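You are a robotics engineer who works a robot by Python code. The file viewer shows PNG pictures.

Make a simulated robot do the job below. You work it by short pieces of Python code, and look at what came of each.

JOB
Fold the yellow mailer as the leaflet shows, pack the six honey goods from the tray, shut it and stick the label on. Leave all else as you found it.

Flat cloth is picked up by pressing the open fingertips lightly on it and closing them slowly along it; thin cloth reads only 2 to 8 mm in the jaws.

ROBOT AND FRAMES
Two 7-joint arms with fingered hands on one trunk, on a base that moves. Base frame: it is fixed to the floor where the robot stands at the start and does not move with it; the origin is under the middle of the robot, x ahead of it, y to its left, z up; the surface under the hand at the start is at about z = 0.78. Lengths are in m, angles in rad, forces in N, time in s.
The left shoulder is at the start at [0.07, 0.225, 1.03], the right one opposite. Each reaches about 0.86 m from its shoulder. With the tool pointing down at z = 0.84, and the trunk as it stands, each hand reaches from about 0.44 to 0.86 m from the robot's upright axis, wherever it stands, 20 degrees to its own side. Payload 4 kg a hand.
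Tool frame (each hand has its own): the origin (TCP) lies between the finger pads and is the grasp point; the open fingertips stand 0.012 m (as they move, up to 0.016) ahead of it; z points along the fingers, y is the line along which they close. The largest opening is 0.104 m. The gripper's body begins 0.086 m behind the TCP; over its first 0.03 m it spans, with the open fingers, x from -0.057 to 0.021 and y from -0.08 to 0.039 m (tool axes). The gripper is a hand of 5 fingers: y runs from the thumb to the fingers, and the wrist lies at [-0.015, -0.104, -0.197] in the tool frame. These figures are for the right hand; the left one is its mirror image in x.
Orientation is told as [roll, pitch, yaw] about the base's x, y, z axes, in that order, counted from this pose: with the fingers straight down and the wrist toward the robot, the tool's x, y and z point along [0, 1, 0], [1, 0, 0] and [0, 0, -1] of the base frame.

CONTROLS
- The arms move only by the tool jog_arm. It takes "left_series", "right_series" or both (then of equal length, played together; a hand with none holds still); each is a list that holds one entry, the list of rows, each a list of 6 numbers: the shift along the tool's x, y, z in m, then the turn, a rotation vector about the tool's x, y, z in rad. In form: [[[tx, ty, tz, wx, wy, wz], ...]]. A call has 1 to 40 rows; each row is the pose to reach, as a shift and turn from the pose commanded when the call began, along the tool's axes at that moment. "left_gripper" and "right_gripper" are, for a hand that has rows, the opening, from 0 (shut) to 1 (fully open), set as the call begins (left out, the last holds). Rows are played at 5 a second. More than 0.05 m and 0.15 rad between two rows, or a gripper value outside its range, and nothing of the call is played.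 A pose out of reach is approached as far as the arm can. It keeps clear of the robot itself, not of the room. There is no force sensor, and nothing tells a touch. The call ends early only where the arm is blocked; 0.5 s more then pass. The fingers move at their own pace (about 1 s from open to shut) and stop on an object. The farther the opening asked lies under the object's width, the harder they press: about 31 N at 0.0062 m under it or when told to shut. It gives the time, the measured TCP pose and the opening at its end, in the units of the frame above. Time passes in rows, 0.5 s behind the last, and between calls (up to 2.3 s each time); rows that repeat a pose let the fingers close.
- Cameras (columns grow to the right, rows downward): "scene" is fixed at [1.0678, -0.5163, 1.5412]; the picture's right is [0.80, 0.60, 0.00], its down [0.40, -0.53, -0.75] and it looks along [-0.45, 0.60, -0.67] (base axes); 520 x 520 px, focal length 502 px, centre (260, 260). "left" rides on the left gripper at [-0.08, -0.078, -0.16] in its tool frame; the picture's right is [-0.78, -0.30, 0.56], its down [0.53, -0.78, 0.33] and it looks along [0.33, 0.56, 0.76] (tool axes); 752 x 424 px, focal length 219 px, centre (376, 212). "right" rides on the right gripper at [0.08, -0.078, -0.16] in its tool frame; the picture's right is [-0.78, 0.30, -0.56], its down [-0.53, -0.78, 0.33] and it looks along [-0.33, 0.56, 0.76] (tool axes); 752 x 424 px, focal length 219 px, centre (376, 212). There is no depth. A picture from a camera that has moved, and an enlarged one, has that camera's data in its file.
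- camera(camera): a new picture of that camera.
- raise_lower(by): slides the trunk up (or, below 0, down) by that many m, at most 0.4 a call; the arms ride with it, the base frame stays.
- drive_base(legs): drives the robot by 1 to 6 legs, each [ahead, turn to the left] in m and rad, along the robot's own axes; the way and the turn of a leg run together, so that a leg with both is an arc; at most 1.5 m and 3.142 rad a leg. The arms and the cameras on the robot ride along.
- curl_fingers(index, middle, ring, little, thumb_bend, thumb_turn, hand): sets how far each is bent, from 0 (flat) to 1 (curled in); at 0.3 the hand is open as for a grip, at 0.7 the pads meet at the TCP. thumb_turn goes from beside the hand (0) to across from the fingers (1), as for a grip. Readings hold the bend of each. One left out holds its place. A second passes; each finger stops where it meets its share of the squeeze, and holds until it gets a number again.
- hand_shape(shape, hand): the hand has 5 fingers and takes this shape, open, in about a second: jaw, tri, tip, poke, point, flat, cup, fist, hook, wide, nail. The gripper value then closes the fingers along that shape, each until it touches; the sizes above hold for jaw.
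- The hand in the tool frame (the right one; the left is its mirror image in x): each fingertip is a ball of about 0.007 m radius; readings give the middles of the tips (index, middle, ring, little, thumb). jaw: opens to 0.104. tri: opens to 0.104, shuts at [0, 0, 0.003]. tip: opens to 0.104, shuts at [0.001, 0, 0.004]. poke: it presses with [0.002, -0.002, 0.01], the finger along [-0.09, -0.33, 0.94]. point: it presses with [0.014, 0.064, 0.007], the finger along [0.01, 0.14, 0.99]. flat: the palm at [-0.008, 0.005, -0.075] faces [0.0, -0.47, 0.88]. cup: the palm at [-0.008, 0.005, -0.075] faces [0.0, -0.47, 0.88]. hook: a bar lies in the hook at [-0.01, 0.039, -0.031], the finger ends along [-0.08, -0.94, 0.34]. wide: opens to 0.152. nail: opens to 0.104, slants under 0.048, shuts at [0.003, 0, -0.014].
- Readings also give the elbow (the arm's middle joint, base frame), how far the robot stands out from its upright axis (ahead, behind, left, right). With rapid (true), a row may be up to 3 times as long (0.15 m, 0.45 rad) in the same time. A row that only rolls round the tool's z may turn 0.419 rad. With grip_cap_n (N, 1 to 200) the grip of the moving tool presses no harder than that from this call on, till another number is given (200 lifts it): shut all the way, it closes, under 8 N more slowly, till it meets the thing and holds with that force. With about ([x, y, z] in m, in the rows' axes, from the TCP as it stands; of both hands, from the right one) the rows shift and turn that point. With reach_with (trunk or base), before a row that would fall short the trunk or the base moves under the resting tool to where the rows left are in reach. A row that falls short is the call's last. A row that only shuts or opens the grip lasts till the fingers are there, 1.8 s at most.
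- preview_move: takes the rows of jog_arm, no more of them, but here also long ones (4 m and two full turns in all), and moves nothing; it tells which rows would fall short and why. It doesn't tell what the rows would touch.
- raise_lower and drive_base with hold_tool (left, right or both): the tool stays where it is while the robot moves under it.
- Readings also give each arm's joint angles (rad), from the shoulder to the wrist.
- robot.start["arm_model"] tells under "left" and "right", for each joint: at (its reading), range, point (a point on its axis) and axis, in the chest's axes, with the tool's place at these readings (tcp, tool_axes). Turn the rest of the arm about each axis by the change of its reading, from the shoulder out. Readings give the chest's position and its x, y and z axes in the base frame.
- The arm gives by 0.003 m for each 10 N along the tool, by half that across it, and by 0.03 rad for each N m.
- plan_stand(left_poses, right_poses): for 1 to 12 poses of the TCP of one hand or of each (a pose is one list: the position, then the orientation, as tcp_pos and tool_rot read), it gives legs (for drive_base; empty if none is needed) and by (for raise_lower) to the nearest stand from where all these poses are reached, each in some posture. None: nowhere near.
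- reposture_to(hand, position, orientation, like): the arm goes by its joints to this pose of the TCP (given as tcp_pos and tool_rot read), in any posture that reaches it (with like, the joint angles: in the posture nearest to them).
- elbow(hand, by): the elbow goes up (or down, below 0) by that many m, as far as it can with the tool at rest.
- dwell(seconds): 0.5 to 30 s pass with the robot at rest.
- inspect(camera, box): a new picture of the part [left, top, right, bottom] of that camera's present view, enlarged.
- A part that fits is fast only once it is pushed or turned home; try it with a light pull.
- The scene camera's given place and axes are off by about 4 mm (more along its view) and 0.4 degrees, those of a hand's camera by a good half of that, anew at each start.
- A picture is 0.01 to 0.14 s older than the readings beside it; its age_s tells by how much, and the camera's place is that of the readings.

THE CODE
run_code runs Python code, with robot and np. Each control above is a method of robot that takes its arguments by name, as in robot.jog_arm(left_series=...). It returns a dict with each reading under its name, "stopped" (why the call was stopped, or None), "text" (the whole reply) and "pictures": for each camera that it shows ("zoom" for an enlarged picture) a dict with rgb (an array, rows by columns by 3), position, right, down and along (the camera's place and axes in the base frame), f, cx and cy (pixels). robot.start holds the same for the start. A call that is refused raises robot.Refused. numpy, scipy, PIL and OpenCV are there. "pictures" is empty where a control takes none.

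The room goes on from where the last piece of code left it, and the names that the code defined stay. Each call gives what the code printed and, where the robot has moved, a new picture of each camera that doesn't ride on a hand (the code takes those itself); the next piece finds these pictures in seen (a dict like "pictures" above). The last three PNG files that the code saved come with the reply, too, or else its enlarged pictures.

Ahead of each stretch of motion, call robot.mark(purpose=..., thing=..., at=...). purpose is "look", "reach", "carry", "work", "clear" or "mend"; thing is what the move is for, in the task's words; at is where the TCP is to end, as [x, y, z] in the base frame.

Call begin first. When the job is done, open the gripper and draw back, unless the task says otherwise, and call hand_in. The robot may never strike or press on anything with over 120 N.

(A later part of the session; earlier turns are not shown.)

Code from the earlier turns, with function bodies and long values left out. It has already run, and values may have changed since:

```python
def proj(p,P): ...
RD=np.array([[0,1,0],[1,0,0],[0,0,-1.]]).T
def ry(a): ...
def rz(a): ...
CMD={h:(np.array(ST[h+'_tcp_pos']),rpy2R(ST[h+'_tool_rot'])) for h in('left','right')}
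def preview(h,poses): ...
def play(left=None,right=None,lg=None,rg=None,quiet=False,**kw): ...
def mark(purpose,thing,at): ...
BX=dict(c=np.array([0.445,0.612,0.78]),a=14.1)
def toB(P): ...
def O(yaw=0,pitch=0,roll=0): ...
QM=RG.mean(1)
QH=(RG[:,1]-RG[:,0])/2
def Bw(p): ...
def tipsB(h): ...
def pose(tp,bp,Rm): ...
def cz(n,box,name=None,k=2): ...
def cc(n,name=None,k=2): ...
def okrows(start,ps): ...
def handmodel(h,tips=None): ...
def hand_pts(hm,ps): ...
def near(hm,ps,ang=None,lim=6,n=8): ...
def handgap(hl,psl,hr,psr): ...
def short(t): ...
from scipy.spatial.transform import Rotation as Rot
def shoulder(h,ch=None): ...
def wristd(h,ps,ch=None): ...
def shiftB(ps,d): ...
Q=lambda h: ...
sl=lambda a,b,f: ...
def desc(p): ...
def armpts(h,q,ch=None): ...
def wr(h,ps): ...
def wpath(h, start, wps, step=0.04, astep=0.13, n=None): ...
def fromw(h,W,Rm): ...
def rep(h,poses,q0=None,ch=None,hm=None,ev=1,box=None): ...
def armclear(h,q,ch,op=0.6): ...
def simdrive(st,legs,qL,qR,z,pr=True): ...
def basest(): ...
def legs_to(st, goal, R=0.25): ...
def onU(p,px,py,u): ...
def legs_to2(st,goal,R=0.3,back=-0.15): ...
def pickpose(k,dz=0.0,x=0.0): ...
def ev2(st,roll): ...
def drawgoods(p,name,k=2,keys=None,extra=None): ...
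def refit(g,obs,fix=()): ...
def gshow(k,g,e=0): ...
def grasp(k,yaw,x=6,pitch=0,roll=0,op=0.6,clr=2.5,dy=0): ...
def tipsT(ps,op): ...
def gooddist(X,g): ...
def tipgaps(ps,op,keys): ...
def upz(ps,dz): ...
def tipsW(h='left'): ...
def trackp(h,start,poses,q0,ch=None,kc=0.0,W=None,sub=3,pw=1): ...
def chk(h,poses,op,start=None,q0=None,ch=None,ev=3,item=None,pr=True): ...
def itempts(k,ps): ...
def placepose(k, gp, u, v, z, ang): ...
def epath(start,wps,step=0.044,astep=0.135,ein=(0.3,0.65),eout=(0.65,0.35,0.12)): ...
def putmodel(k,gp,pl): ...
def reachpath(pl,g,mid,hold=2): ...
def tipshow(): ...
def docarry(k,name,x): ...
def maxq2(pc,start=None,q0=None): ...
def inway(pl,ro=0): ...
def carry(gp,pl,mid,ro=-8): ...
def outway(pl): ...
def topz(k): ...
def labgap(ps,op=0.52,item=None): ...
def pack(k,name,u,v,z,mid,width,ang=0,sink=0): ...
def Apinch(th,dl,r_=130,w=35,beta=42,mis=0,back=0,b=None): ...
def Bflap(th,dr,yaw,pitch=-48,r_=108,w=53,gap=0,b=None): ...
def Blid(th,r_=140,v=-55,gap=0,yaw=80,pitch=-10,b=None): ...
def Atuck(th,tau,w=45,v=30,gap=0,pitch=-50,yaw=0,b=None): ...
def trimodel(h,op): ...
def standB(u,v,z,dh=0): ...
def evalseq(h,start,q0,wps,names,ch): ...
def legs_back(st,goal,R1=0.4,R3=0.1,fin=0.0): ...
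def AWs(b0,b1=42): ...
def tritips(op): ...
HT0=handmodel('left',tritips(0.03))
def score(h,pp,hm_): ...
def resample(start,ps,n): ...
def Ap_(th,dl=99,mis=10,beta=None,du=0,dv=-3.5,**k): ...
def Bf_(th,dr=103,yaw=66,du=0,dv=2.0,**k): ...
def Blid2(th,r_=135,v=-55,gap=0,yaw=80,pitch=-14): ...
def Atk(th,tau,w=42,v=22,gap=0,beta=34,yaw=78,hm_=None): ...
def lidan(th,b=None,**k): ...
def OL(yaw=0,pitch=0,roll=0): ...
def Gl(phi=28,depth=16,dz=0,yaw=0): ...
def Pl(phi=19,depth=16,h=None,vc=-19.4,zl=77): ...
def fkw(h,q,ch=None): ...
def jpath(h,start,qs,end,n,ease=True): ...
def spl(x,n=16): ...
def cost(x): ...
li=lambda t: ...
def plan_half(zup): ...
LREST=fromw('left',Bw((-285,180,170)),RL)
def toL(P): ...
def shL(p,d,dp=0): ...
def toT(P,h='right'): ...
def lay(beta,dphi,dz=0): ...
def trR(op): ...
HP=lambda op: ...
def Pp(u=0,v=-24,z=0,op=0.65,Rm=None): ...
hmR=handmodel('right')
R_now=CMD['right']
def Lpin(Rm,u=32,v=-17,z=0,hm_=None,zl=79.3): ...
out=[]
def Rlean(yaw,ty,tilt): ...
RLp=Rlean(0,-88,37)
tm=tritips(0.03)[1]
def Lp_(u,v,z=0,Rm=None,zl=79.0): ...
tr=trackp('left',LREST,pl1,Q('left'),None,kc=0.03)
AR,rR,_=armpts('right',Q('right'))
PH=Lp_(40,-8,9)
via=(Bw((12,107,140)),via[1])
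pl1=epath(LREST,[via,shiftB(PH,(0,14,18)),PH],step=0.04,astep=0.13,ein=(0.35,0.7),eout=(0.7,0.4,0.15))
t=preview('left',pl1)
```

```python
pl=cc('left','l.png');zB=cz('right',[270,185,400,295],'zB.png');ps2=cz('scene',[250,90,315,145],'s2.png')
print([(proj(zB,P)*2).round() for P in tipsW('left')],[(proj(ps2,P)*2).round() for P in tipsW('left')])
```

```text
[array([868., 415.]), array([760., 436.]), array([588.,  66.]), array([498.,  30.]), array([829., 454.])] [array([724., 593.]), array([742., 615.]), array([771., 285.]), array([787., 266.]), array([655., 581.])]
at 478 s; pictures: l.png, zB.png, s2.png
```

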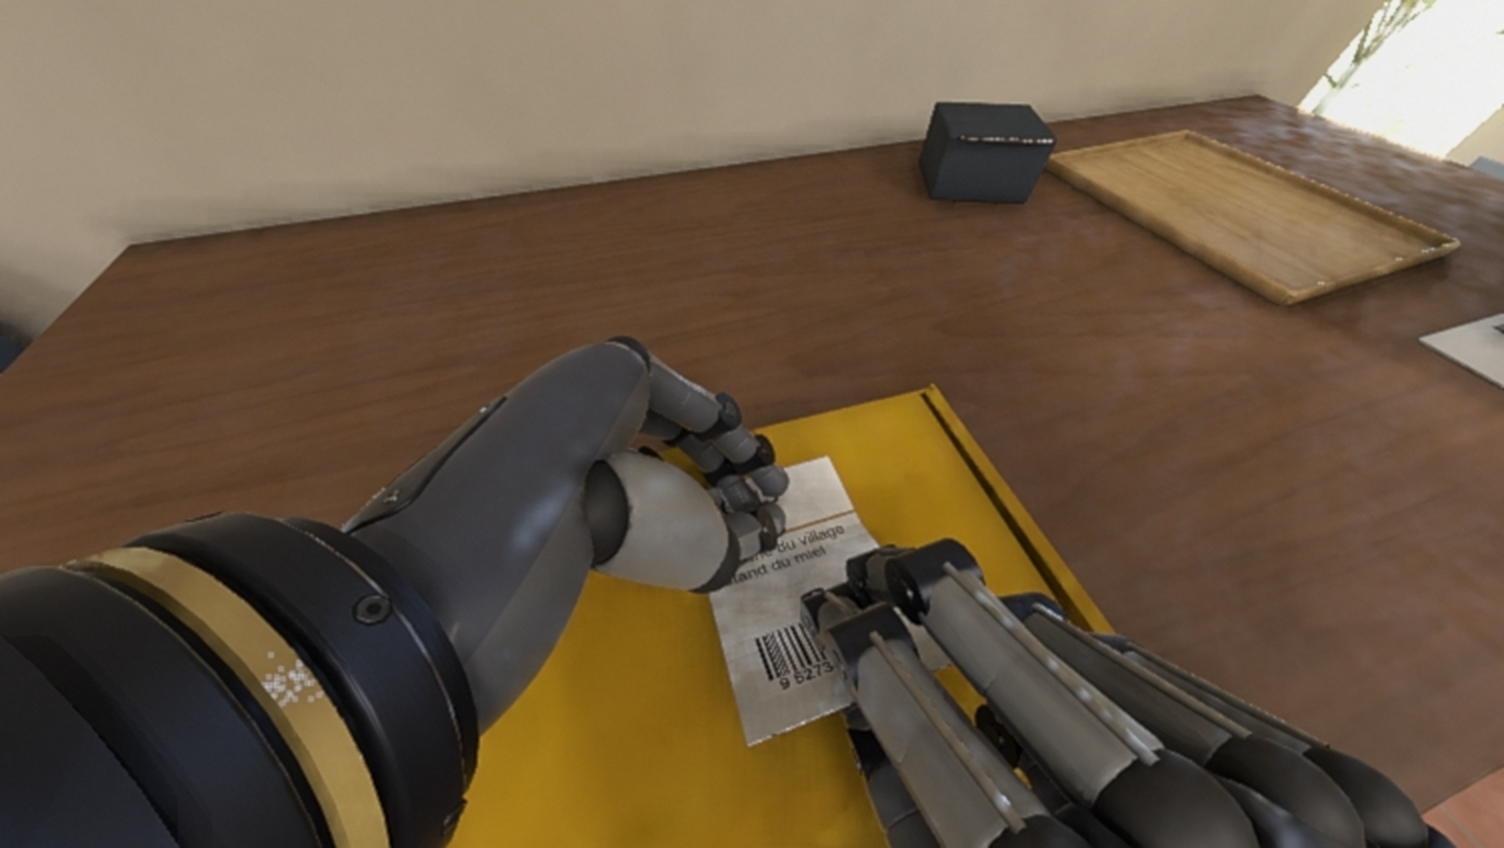

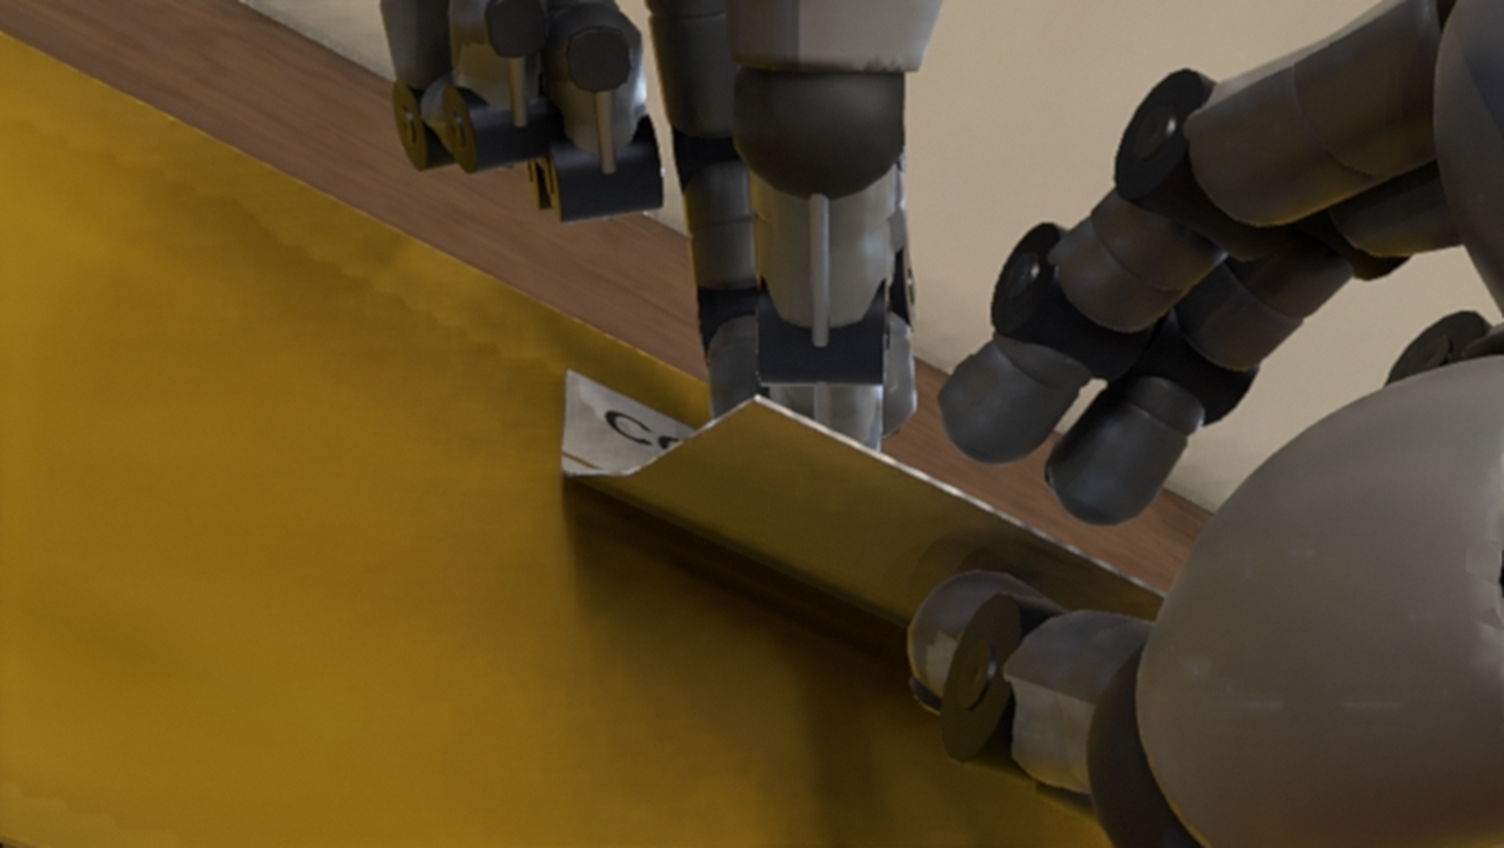

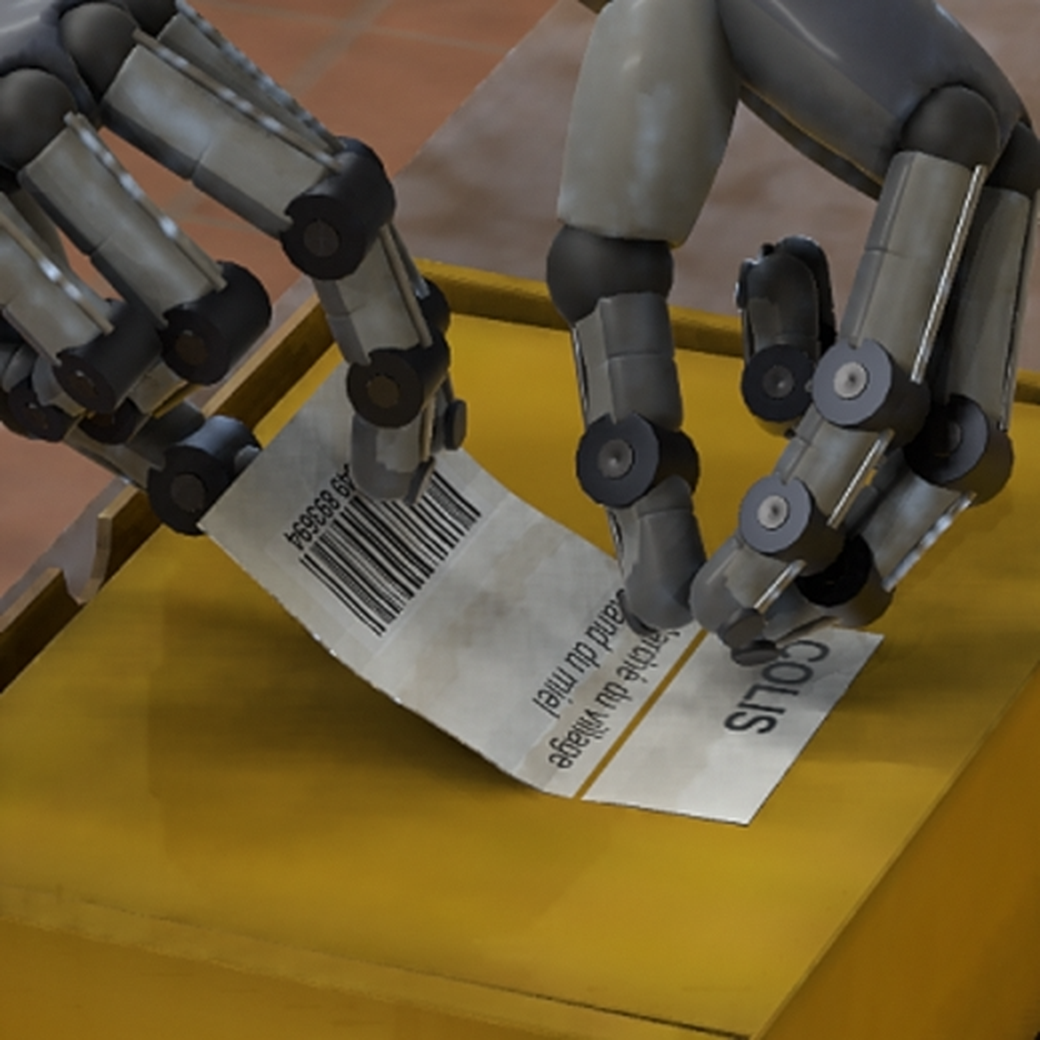

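```python
L1=[shiftB(PH,(0,-1,d)) for d in(-4,-7.5,-8.8)]
Rb=[R_now]*3+[shiftB(R_now,d) for d in[(-3,0,-2),(-11,0,-4),(-21,0,-4),(-28,0,-3)]]
print([near(hmR,p,lim=15,n=2) for p in Rb[3:]])
mark('mend','label',Rb[-1][0]);r=play(left=L1,right=Rb)
print(tipsB('left').round(1),tipsB('right').round(1))
```

```text
['thumbD-lid:12o', 'thumbD-lid:11o thumbP-lid:13o', 'thumbD-lid:11o thumbP-lid:13o', 'thumbD-lid:12o thumbP-front:13i']
left tcp [0.348  0.6032 0.8772] rpy [-36.7  -1.7  13.8] err mm [2.7 3.4 1.6] deg [ 0.4 -0.4  0.2] gap 0.0031 q [ 0.89  0.72 -1.08  1.96  0.87 -0.88  1.18]
right tcp [0.2589 0.5708 0.8938] rpy [  6.5 -50.9   8. ] err mm [-0.6  0.   2.2] deg [-0.  -0.1  0.3] gap 0.0136 q [ 0.14  0.02 -1.18  2.03 -1.32 -1.47  1.15]
[[ 43.3 -20.3  99.4]
 [ 42.4  -6.3  88.4]
 [ 25.1  42.6 126.4]
 [ 24.8  54.6 125.4]
 [ 24.7 -11.9  94.6]] [[ -49.9  -14.9  122.5]
 [ -48.4  -29.8  120.1]
 [-108.6  -48.8  141.1]
 [-113.8  -59.7  144.1]
 [ -66.5  -21.4  101. ]]
at 480 s; pictures: scene
```

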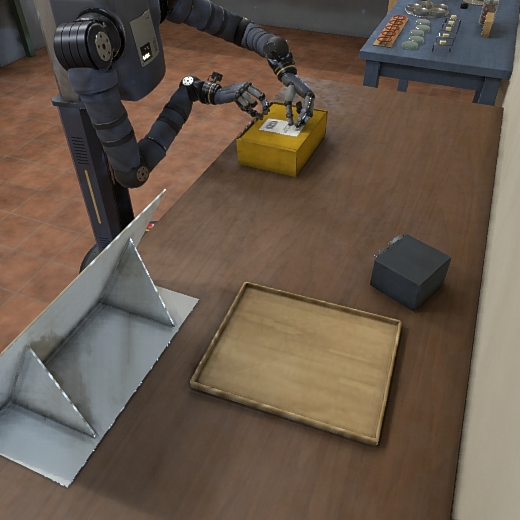

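```python
pl=cc('left','l.png');zB=cz('right',[270,185,400,295],'zB.png');ps2=cz('scene',[250,90,315,145],'s2.png')
```

```text
at 480 s; pictures: l.png, zB.png, s2.png
```

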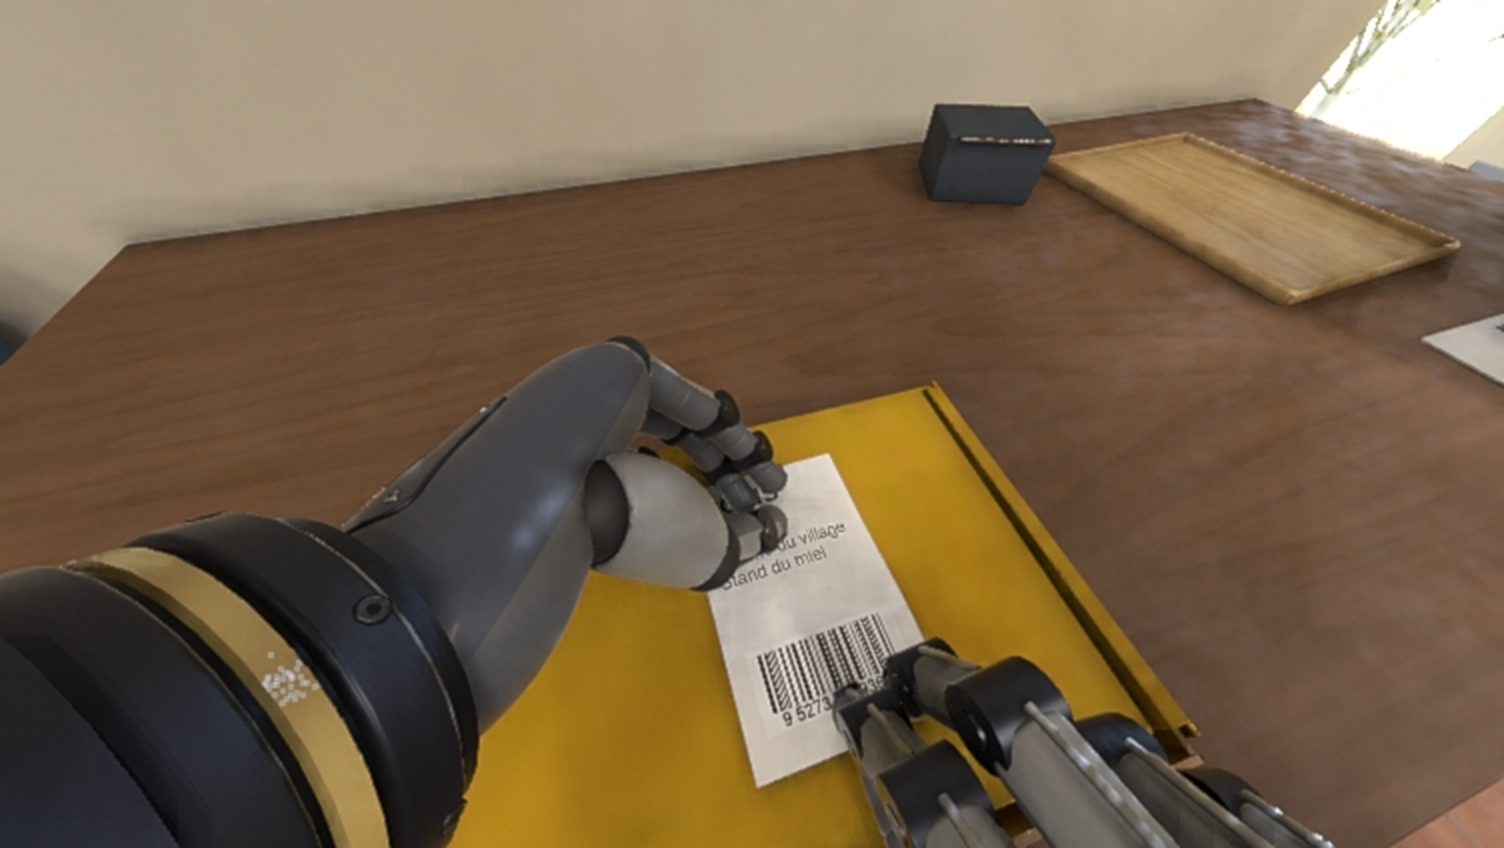

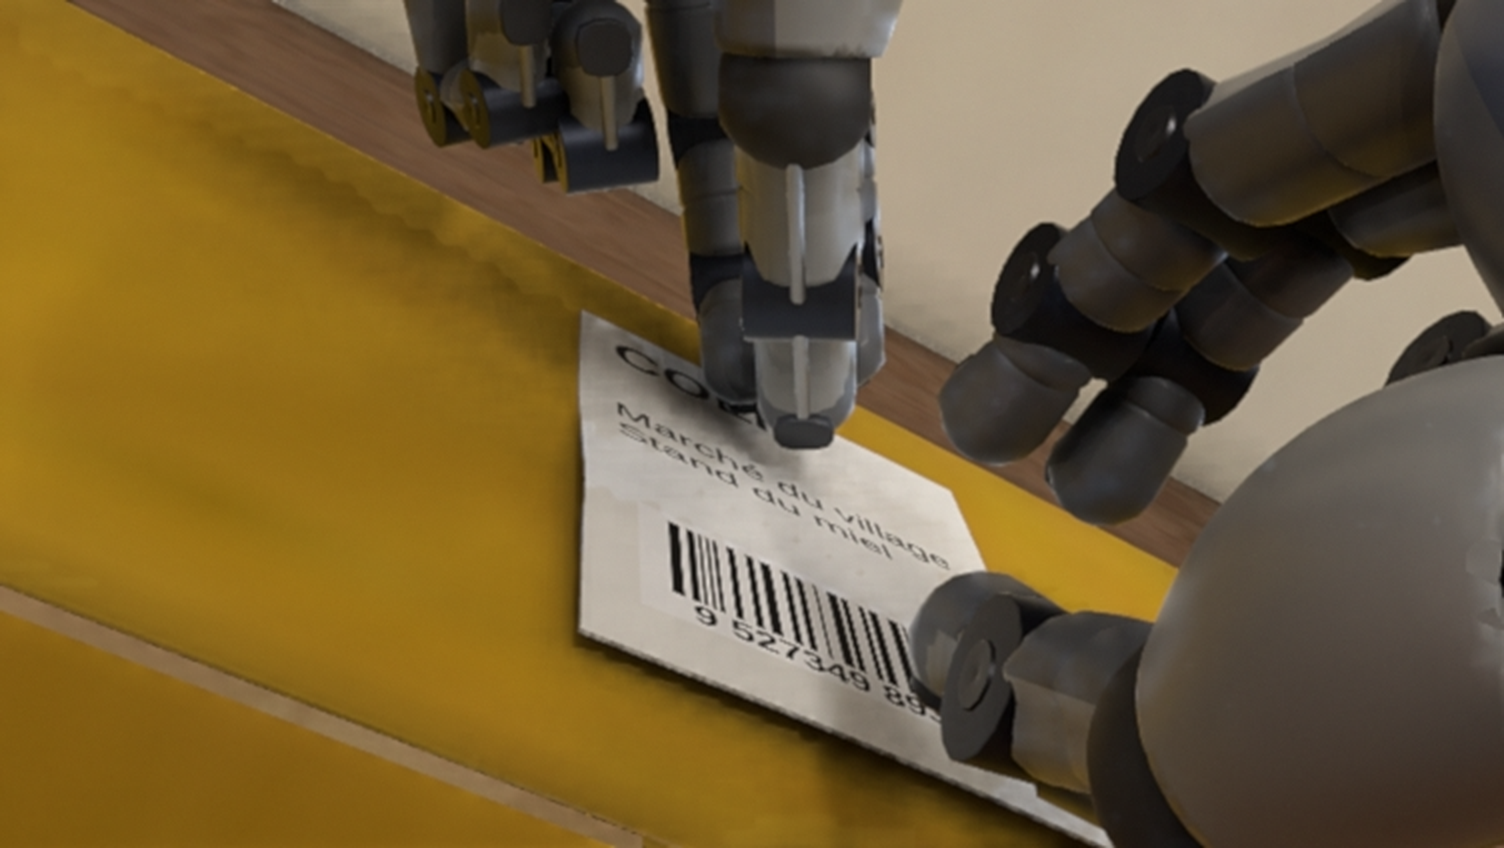

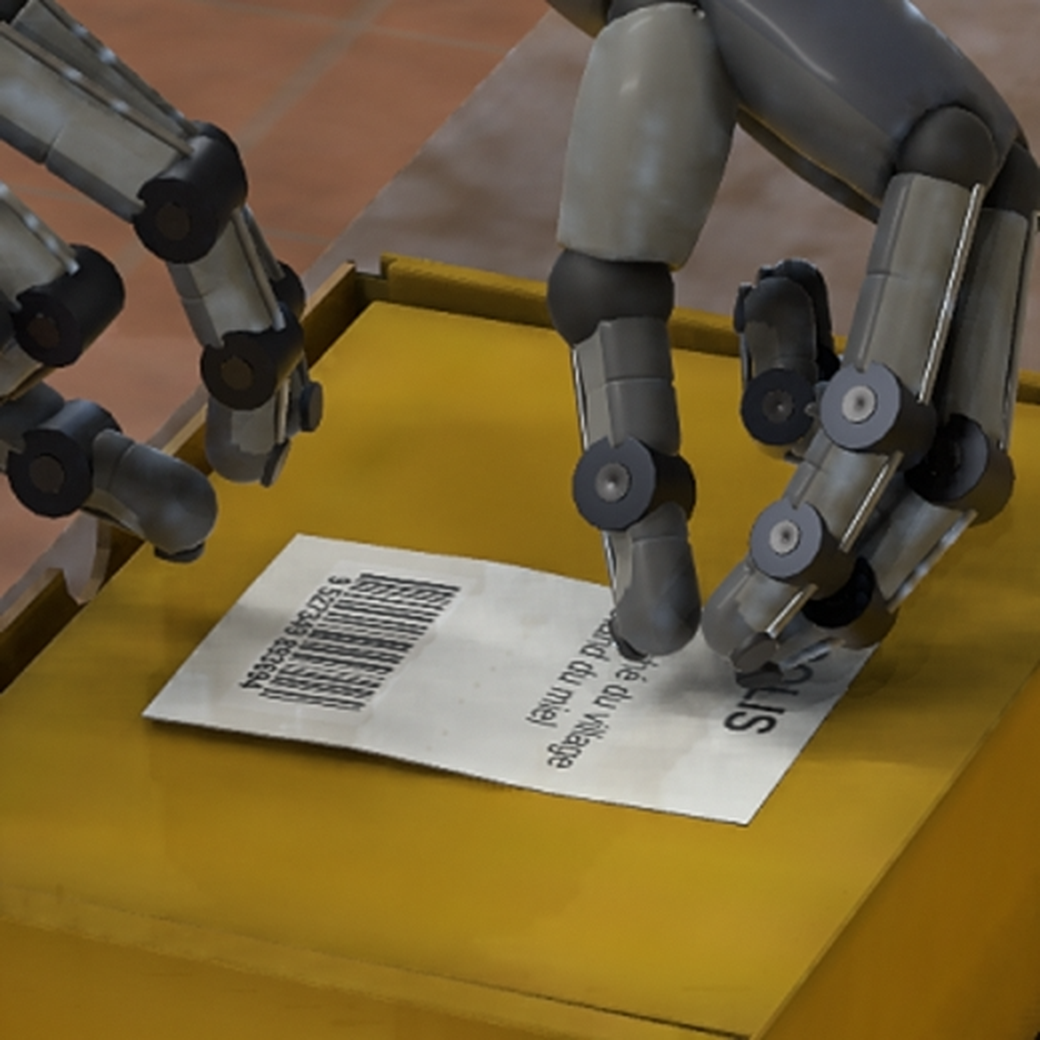

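```python
Lc=CMD['left'];Rc=CMD['right']
hop=lambda u0,u1,v0,v1,z0,z1:[(u0-1,v0,z0+6),(u0+(u1-u0)*0.3,v0+(v1-v0)*0.3,12),(u0+(u1-u0)*0.85,v0+(v1-v0)*0.85,11),(u1,v1,z1+4.5),(u1,v1,z1),(u1,v1,z1)]
D=hop(0,-39,0,-9,0,0)+hop(-39,-77,-9,-9,0,-0.8)
pLp=[shiftB(Lc,d) for d in D]
RREST=(Bw((-150,-150,185)),O(-25,-55,0))
pRr=epath(Rc,[shiftB(Rc,(-32,-6,26)),RREST],step=0.026,ein=(0.5,0.85),eout=(0.7,0.4,0.15))
print(len(pRr),len(pLp));pRr=pRr+[pRr[-1]]*(len(pLp)-len(pRr))
for i,(a,b) in enumerate(zip(pLp,pRr)):
    hm_=HP(min(0.7,0.12+0.2*(i+1)));print(i,desc(a)[0],desc(b),handgap(HT0,a,hm_,b),near(hm_,b,lim=60,n=1))
chk('right',pRr,0.7,ev=4);chk('left',pLp,0.03,ev=4);print(short(preview('right',pRr)),short(preview('left',pLp)))
```

```text
10 12
0 [30.0, -13.0, 101.0] ([-69.0, -22.0, 119.0], [-6.0, -51.0, 7.0]) (38, 'thenar', 'indexD') thumbD-front:14i
1 [19.0, -16.0, 107.0] ([-86.0, -25.0, 132.0], [-6.0, -51.0, 7.0]) (38, 'thenar', 'indexD') thumbD-front:21o
2 [-2.0, -21.0, 106.0] ([-101.0, -37.0, 147.0], [-8.0, -51.0, 5.0]) (42, 'thenar', 'indexD') thumbD-front:40o
3 [-8.0, -22.0, 100.0] ([-114.0, -55.0, 160.0], [-12.0, -52.0, 4.0]) (48, 'camera', 'indexP') thumbD-front:57o
4 [-8.0, -22.0, 95.0] ([-125.0, -75.0, 169.0], [-16.0, -53.0, 3.0]) (59, 'camera', 'indexP') 
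5 [-8.0, -22.0, 95.0] ([-134.0, -97.0, 176.0], [-19.0, -54.0, 2.0]) (78, 'camera', 'indexP') 
6 [-9.0, -22.0, 101.0] ([-142.0, -120.0, 181.0], [-22.0, -54.0, 1.0]) (99, 'camera', 'indexP') 
7 [-20.0, -22.0, 107.0] ([-147.0, -137.0, 184.0], [-24.0, -55.0, 0.0]) (109, 'camera', 'palm') 
8 [-40.0, -22.0, 106.0] ([-149.0, -146.0, 185.0], [-25.0, -55.0, 0.0]) (103, 'wrist', 'camera') 
9 [-46.0, -22.0, 99.0] ([-150.0, -150.0, 185.0], [-25.0, -55.0, 0.0]) (98, 'wrist', 'camera') 
10 [-46.0, -22.0, 95.0] ([-150.0, -150.0, 185.0], [-25.0, -55.0, 0.0]) (97, 'wrist', 'camera') 
11 [-46.0, -22.0, 95.0] ([-150.0, -150.0, 185.0], [-25.0, -55.0, 0.0]) (97, 'wrist', 'camera') 
0 [-69. -22. 119.] [ 0.12  0.01 -1.2   2.06 -1.34 -1.48  1.12] e0.0 sw8 wd365 leaf343 armbox169 armtable122 hand-1 m0.42 thumbD
4 [-125.  -75.  169.] [ 0.02 -0.08 -1.3   2.17 -1.66 -1.69  0.92] e0.1 sw0 wd335 leaf383 armbox220 armtable160 hand71 m0.32 thumbD
8 [-149. -146.  185.] [-0.05 -0.02 -1.31  2.28 -1.87 -1.78  0.82] e0.0 sw-3 wd304 leaf378 armbox242 armtable180 hand97 m0.23 thumbD
11 [-150. -150.  185.] [-0.06 -0.02 -1.31  2.28 -1.88 -1.77  0.82] e0.0 sw-4 wd303 leaf378 armbox243 armtable183 hand98 m0.23 thumbD
n 12 worst: e0.1 wd 303..365 leaf343 armbox169 armtable122 hand-1(@0) m0.23 q [-0.06 -0.02 -1.31  2.28 -1.88 -1.77  0.82] sw-4
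0 [ 30. -13. 101.] [ 0.89  0.72 -1.07  1.97  0.88 -0.89  1.18] e0.0 sw66 wd388 leaf633 armbox119 armtable172 hand-1 m0.55 ringD
4 [ -8. -22.  95.] [ 0.81  0.76 -1.06  2.1   0.78 -0.93  1.27] e0.0 sw66 wd354 leaf621 armbox120 armtable170 hand-6 m0.41 ringD
8 [-40. -22. 106.] [ 0.77  0.81 -1.03  2.23  0.75 -0.98  1.32] e0.1 sw66 wd320 leaf619 armbox140 armtable182 hand5 m0.29 ringD
11 [-46. -22.  95.] [ 0.73  0.81 -1.02  2.23  0.71 -0.96  1.32] e0.0 sw65 wd318 leaf619 armbox131 armtable176 hand-6 m0.28 ringD
n 12 worst: e0.1 wd 317..388 leaf619 armbox119 armtable170 hand-6(@10) m0.28 q [ 0.73  0.81 -1.02  2.23  0.71 -0.96  1.32] sw65
right hand would fall short: row 3, 4, 5, 6, 7, 8, 9, 10, 11, 12 (row 3: the arm would meet the robot's body; short by 0.02 m and 0.052 rad; the last pose is in reach with the trunk moved by 0.1 m; with reach_with the robot looks for a place from which the rows are in reach) every row is in reach
at 480 s; pictures: scene
```

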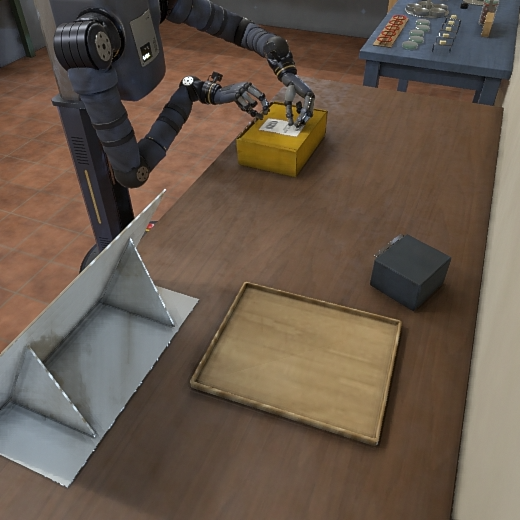

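```python
print(toB(shoulder('right')).round(),toB(shoulder('left')).round())
for tgt,yaw,pit in [((-40,-250,170),-15,-52),((-10,-280,160),-15,-52),((-60,-240,150),-10,-52),((10,-270,170),-8,-52)]:
    RREST=(Bw(tgt),O(yaw,pit,0))
    M1=(Bw((-62,-110,158)),sl(Rc,RREST,0.4)[1])
    pa_=epath(Rc,[shiftB(Rc,(-5,-22,26)),M1],step=0.028,ein=(0.5,0.85),eout=(0.9,0.6))
    pb_=epath(M1,[RREST],step=0.04,ein=(0.5,0.85),eout=(0.75,0.3))
    print(tgt,len(pa_),len(pb_),short(preview('right',pa_+pb_)));chk('right',pa_+pb_,0.3,pr=False)
```

```text
[-371. -338.  353.] [-452.  104.  353.]
(-40, -250, 170) 5 6 right hand would fall short: row 10, 11 (row 10: joint 4 at its end (1 is at the shoulder); short by 0.019 m and 0.017 rad; the last pose is in reach with the trunk moved by 0.05 m; with reach_with the robot looks for a place from which the rows are in reach)
n 11 worst: e12.4 wd 226..360 leaf244 armbox163 armtable118 hand19(@0) m0.00 q [-0.02  0.43 -0.84  2.51 -1.21 -1.54  0.96] sw20
(-10, -280, 160) 5 7 right hand would fall short: row 11, 12 (row 11: joint 4 at its end (1 is at the shoulder); short by 0.011 m and 0.0 rad; the last pose is in reach with the trunk moved by 0.05 m; with reach_with the robot looks for a place from which the rows are in reach)
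n 12 worst: e3.2 wd 234..360 leaf220 armbox162 armtable118 hand19(@0) m0.00 q [-0.03  0.55 -0.7   2.51 -1.06 -1.48  1.06] sw30
(-60, -240, 150) 5 5 right hand would fall short: row 9, 10 (row 9: joint 4 at its end (1 is at the shoulder); short by 0.02 m and 0.017 rad; the last pose is in reach with the trunk moved by 0.05 m; with reach_with the robot looks for a place from which the rows are in reach)
n 10 worst: e15.0 wd 224..360 leaf238 armbox163 armtable118 hand19(@0) m0.00 q [-0.09  0.52 -0.92  2.51 -1.25 -1.5   1.07] sw20
(10, -270, 170) 5 6 right hand would fall short: row 10, 11 (row 10: joint 4 at its end (1 is at the shoulder); short by 0.03 m and 0.017 rad; the last pose is in reach with the trunk moved by 0.05 m; with reach_with the robot looks for a place from which the rows are in reach)
n 11 worst: e6.4 wd 232..360 leaf198 armbox163 armtable118 hand19(@0) m0.00 q [ 0.01  0.62 -0.65  2.51 -0.88 -1.39  1.07] sw38
at 480 s; pictures: scene
```

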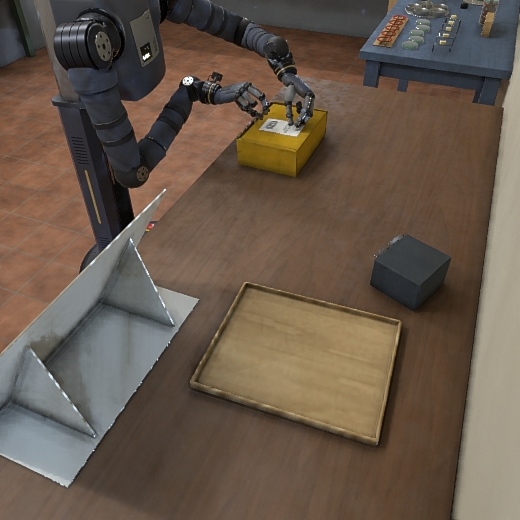

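```python
for tgt,yaw,pit in [((-95,-225,160),-42,-54),((-70,-250,160),-40,-56),((-50,-270,160),-38,-58)]:
    RREST=(Bw(tgt),O(yaw,pit,0))
    M1=(Bw((-70,-105,152)),sl(Rc,RREST,0.42)[1])
    pa_=epath(Rc,[shiftB(Rc,(-6,-20,24)),M1],step=0.024,ein=(0.5,0.85),eout=(0.9,0.6))
    pb_=epath(M1,[RREST],step=0.04,ein=(0.5,0.85),eout=(0.75,0.3))
    print(tgt,len(pa_),len(pb_),short(preview('right',pa_+pb_)));chk('right',pa_+pb_,0.3,pr=False)
    pp=resample(Rc,pa_,6)+resample(M1,pb_,6)
    print([handgap(HT0,a,HP(0.12 if i<6 else 1),b)[0] for i,(a,b) in enumerate(zip(pLp,pp))],[near(HP(0.12 if i<6 else 1),b,lim=150,n=1) for i,b in enumerate(pp)][::2])
```

```text
(-95, -225, 160) 6 5 every row is in reach
n 11 worst: e0.2 wd 314..363 leaf334 armbox162 armtable118 hand16(@0) m0.16 q [-0.01  0.04 -1.01  2.24 -1.79 -1.85  0.89] sw1
[40, 39, 40, 50, 57, 64, 71, 70, 60, 58, 55, 55] ['thumbD-lid:23o', 'thumbD-front:44i', 'thumbD-front:53i', 'thumbD-front:22o', 'thumbD-outR:33o', 'thumbD-outR:66o']
(-70, -250, 160) 6 6 every row is in reach
n 12 worst: e0.2 wd 302..363 leaf317 armbox147 armtable118 hand16(@0) m0.21 q [ 0.    0.14 -0.94  2.29 -1.69 -1.79  0.93] sw6
[40, 39, 40, 51, 58, 65, 75, 75, 67, 64, 65, 69] ['thumbD-lid:23o', 'thumbD-front:44i', 'thumbD-front:53i', 'thumbD-front:20o', 'thumbD-outR:34o', 'thumbP-outR:81o']
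(-50, -270, 160) 6 6 every row is in reach
n 12 worst: e0.2 wd 295..363 leaf289 armbox131 armtable118 hand16(@0) m0.20 q [ 0.01  0.23 -0.88  2.31 -1.61 -1.74  0.98] sw11
[40, 39, 40, 51, 58, 66, 80, 80, 75, 74, 81, 86] ['thumbD-lid:23o', 'thumbD-front:44i', 'thumbD-front:53i', 'thumbD-front:18o', 'thumbD-outR:42o', 'camera-front:90o']
at 480 s; pictures: scene
```

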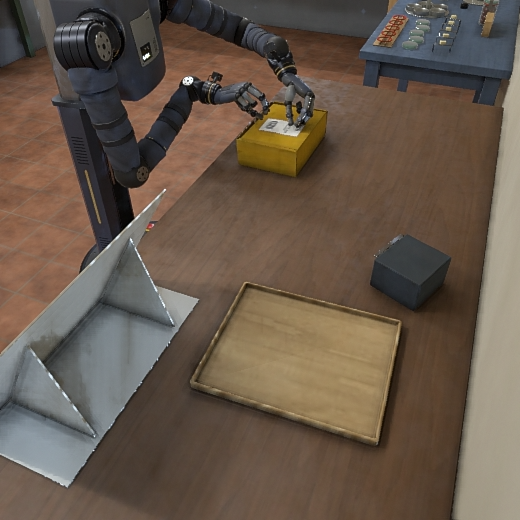

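```python
RREST=(Bw((-50,-270,170)),O(-38,-58,0))
M1=(Bw((-70,-105,162)),sl(Rc,RREST,0.42)[1])
pRr=epath(Rc,[shiftB(Rc,(-5,-10,30)),M1,RREST],step=0.032,ein=(0.6,0.85),eout=(0.7,0.4,0.15))
print(len(pRr),[desc(p)[0] for p in pRr[:4]]);pRr=resample(Rc,pRr,12) if len(pRr)!=12 else pRr
print([handgap(HT0,a,HP(min(.7,.12+.2*(i+1))),b)[0] for i,(a,b) in enumerate(zip(pLp,pRr))],[near(HP(min(.7,.12+.2*(i+2))),b,lim=150,n=1) for i,b in enumerate(pRr)][:5])
t1,t2=preview('left',pLp),preview('right',pRr);print(short(t1),short(t2))
if t1.startswith('every') and t2.startswith('every') and okrows(Rc,pRr):
    mark('work','label',pLp[-1][0]);r=play(left=pLp,right=pRr,rg=0.7)
    print(tipsB('left').round(1))
```

```text
11 [[-62.0, -26.0, 130.0], [-66.0, -42.0, 148.0], [-69.0, -73.0, 157.0], [-70.0, -104.0, 162.0]]
[35, 40, 48, 57, 75, 83, 85, 82, 75, 75, 77, 79] ['thumbD-front:15i', 'thumbD-front:23i', 'thumbD-front:33o', 'thumbD-front:38o', 'thumbD-front:40i']
every row is in reach every row is in reach
left tcp [0.2762 0.5749 0.8744] rpy [-36.6  -1.8  13.9] err mm [ 3.8  1.5 -0.4] deg [ 0.5 -0.5  0.2] gap 0.0035 q [ 0.76  0.82 -1.06  2.23  0.7  -0.95  1.34]
right tcp [0.3242 0.332  0.9487] rpy [  0.1 -58.  -25.2] err mm [-1.3  0.4 -1.5] deg [ 0.   0.  -0.4] gap 0.0723 q [ 0.01  0.21 -0.87  2.33 -1.62 -1.73  0.94]
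[[-33.  -31.4  96.6]
 [-33.6 -17.5  87.8]
 [-51.4  31.4 123.7]
 [-51.7  43.5 122.7]
 [-51.7 -23.   91.8]]
at 483 s; pictures: scene
```

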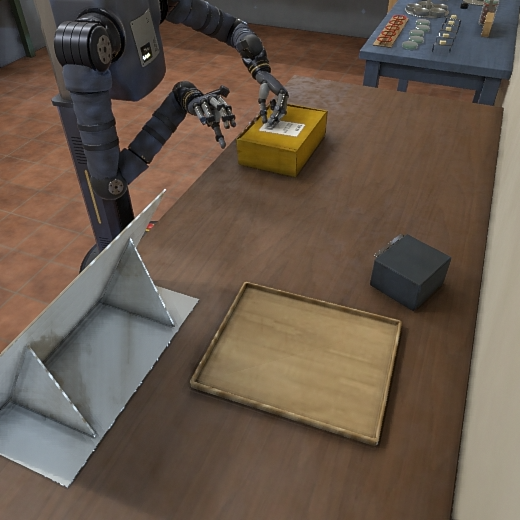

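```python
pl=cc('left','l.png');pr=cc('right','r.png');ps2=cz('scene',[245,95,315,150],'s2.png')
```

```text
at 483 s; pictures: l.png, r.png, s2.png
```

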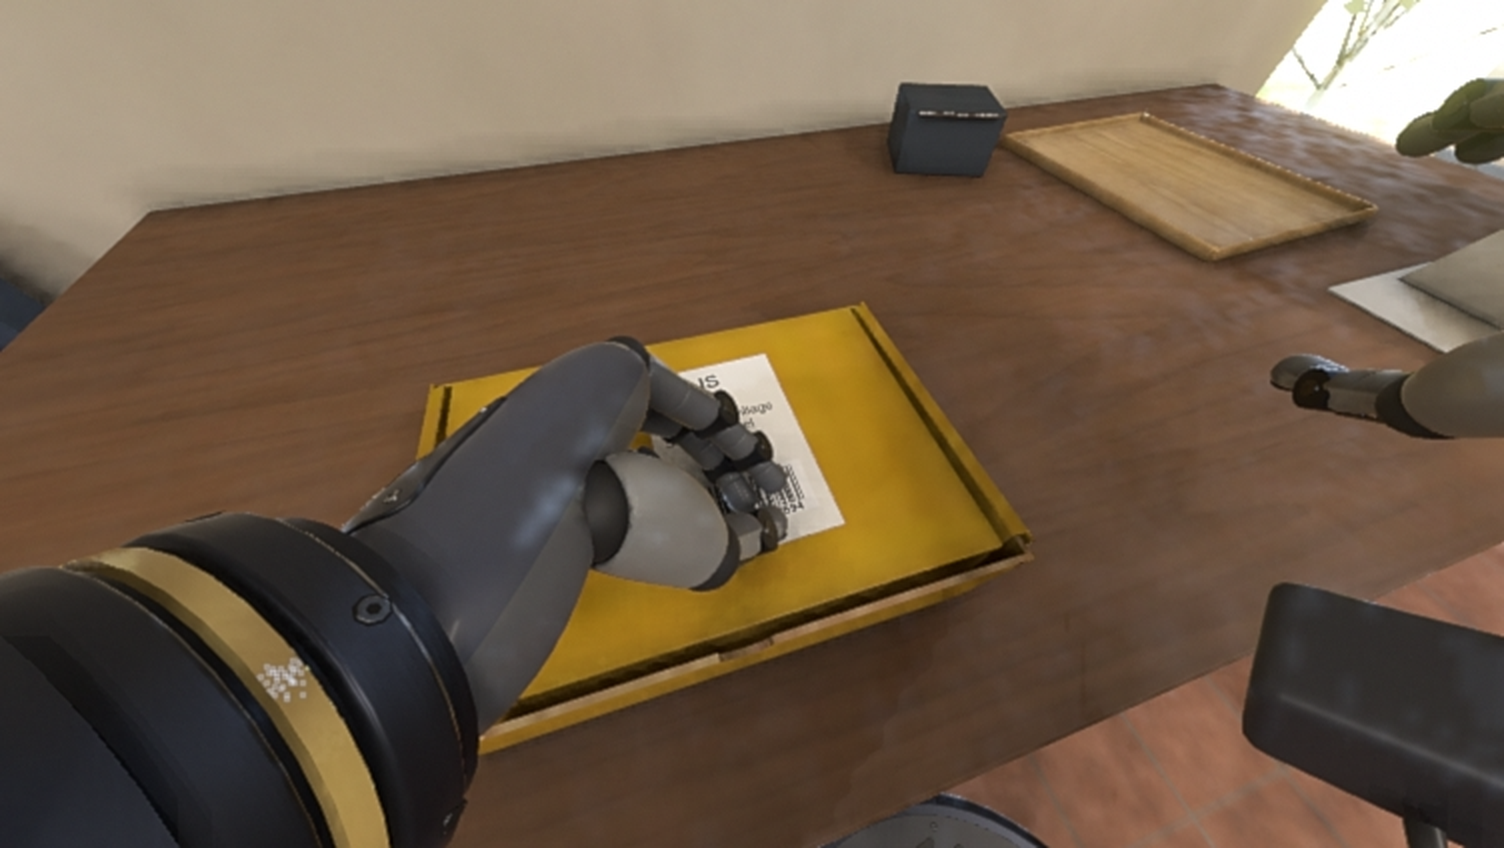

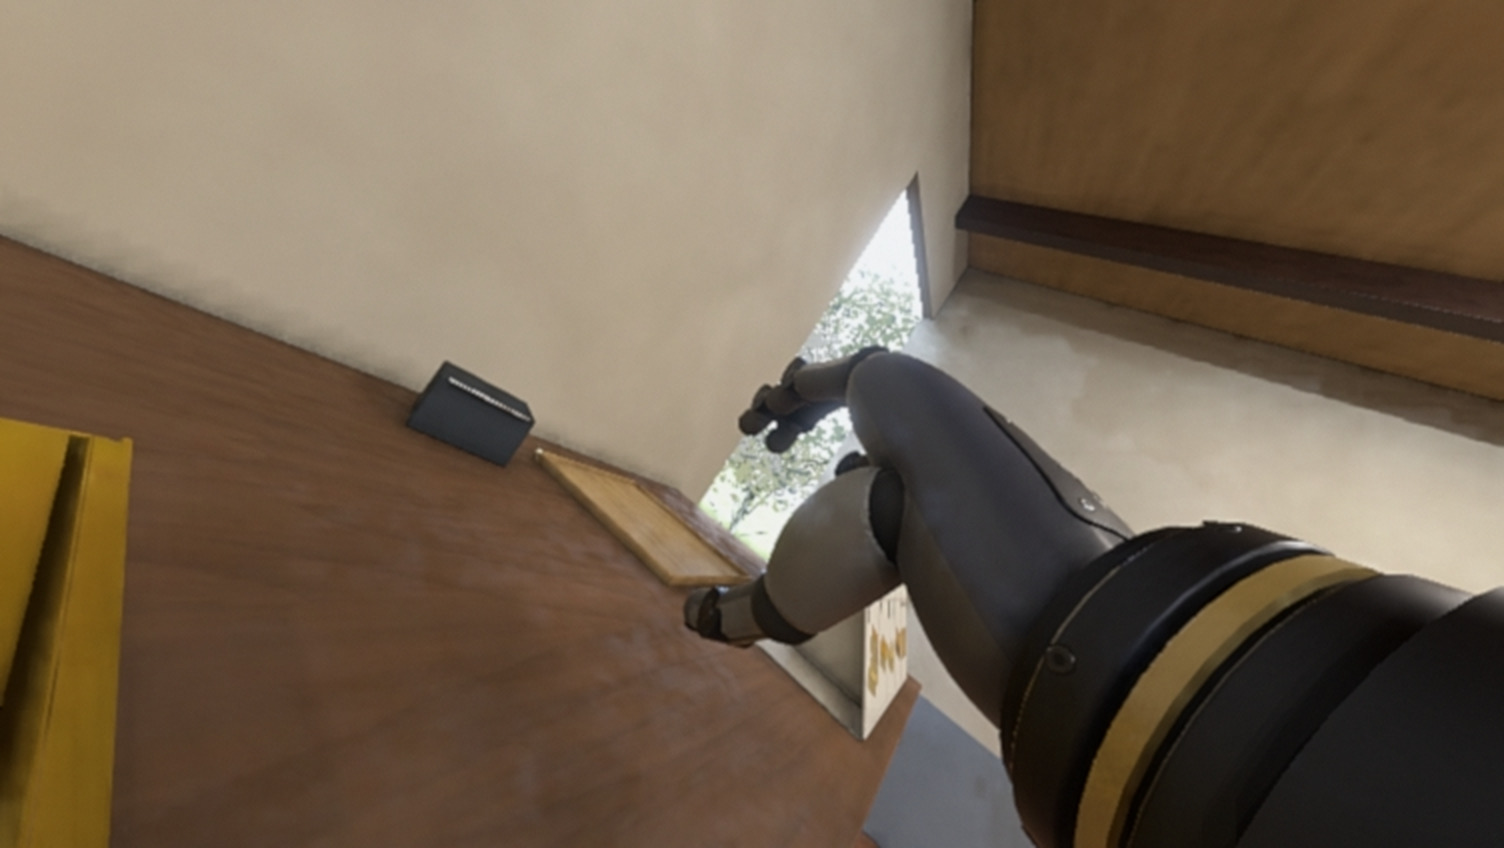

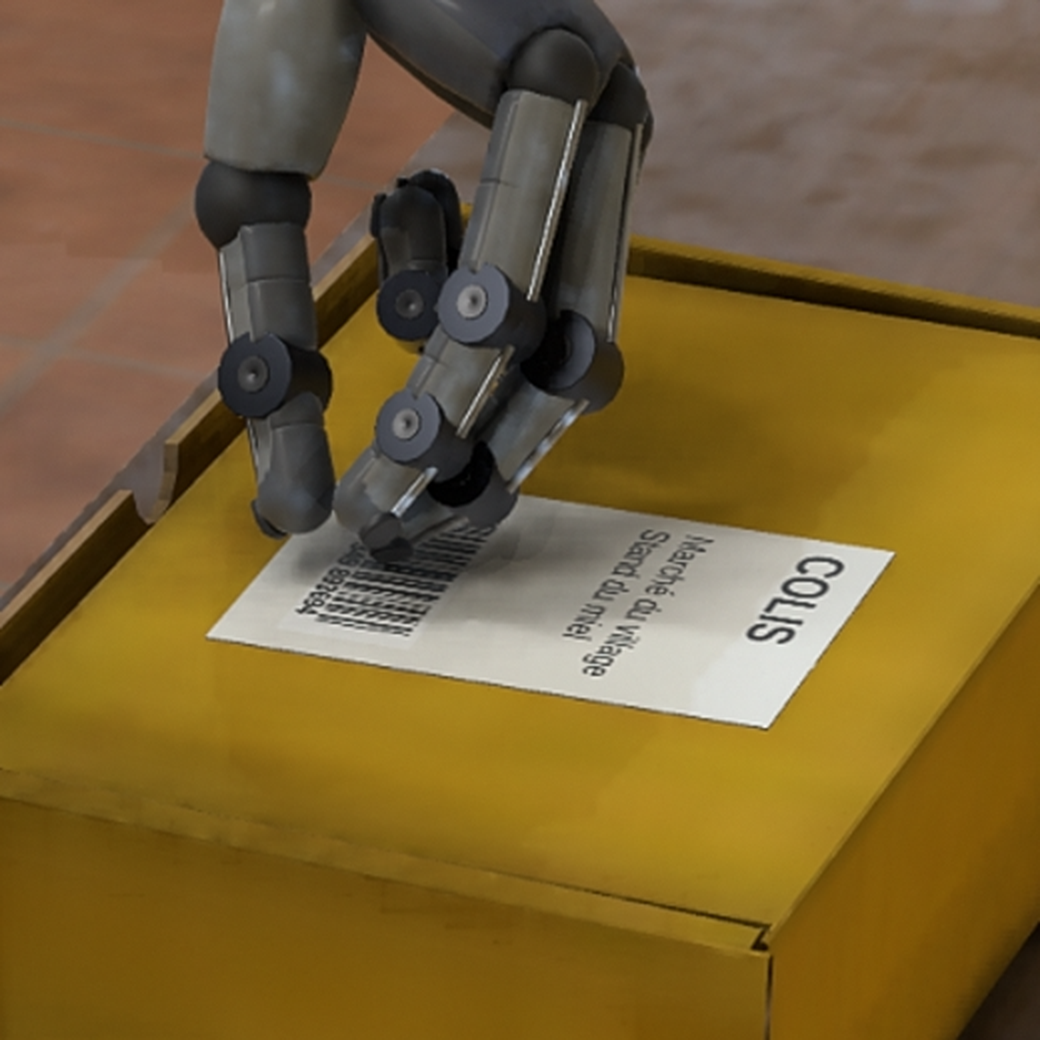

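```python
Lc=CMD['left']
LEND=shiftB(Lc,(25,235,95));LM=shiftB(Lc,(5,45,48))
pa=[shiftB(Lc,(0,0,9)),shiftB(Lc,(1,10,26)),shiftB(Lc,(3,30,41)),LM]
pb=epath(LM,[LEND],step=0.04,ein=(0.5,0.85),eout=(0.7,0.35,0.12))
chk('left',pa+pb,0.03,ev=3);t=preview('left',pa+pb);print(short(t))
if t.startswith('every'):
    mark('clear','label',LM[0]);r=play(left=pa)
```

```text
0 [-46. -22. 104.] [ 0.77  0.82 -1.05  2.24  0.73 -0.97  1.35] e0.0 sw67 wd315 leaf619 armbox140 armtable184 hand3 m0.27 ringD
3 [-41.  23. 143.] [ 0.84  0.96 -0.97  2.25  0.96 -0.94  1.24] e0.1 sw71 wd313 leaf663 armbox175 armtable221 hand41 m0.26 ringD
6 [-33. 103. 163.] [ 0.86  1.16 -0.89  2.15  1.3  -0.83  0.94] e0.3 sw77 wd339 leaf744 armbox211 armtable255 hand59 m0.36 ringD
9 [-23. 196. 186.] [ 0.85  1.3  -0.8   1.96  1.69 -0.84  0.54] e0.1 sw79 wd390 leaf829 armbox276 armtable280 hand110 m0.55 middleD
11 [-21. 213. 190.] [ 0.84  1.31 -0.78  1.92  1.75 -0.86  0.47] e0.0 sw79 wd401 leaf829 armbox289 armtable284 hand123 m0.60 middleD
n 12 worst: e0.3 wd 310..401 leaf619 armbox140 armtable184 hand3(@0) m0.25 q [ 0.84  1.31 -0.78  1.92  1.75 -0.86  0.47] sw79
every row is in reach
left tcp [0.2681 0.6193 0.9184] rpy [-36.6  -1.4  13.8] err mm [ 1.1  1.  -4.4] deg [ 0.5 -0.1  0.1] gap 0.0037 q [ 0.87  0.96 -1.    2.25  0.95 -0.93  1.25]
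at 484 s; pictures: scene
```

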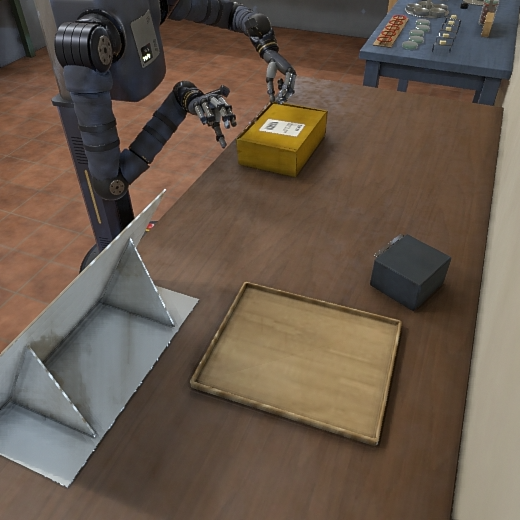

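```python
pl=cc('left','l.png');zl=cz('left',[350,195,550,350],'zl.png');ps2=cz('scene',[245,95,315,150],'s2.png')
```

```text
at 484 s; pictures: l.png, zl.png, s2.png
```

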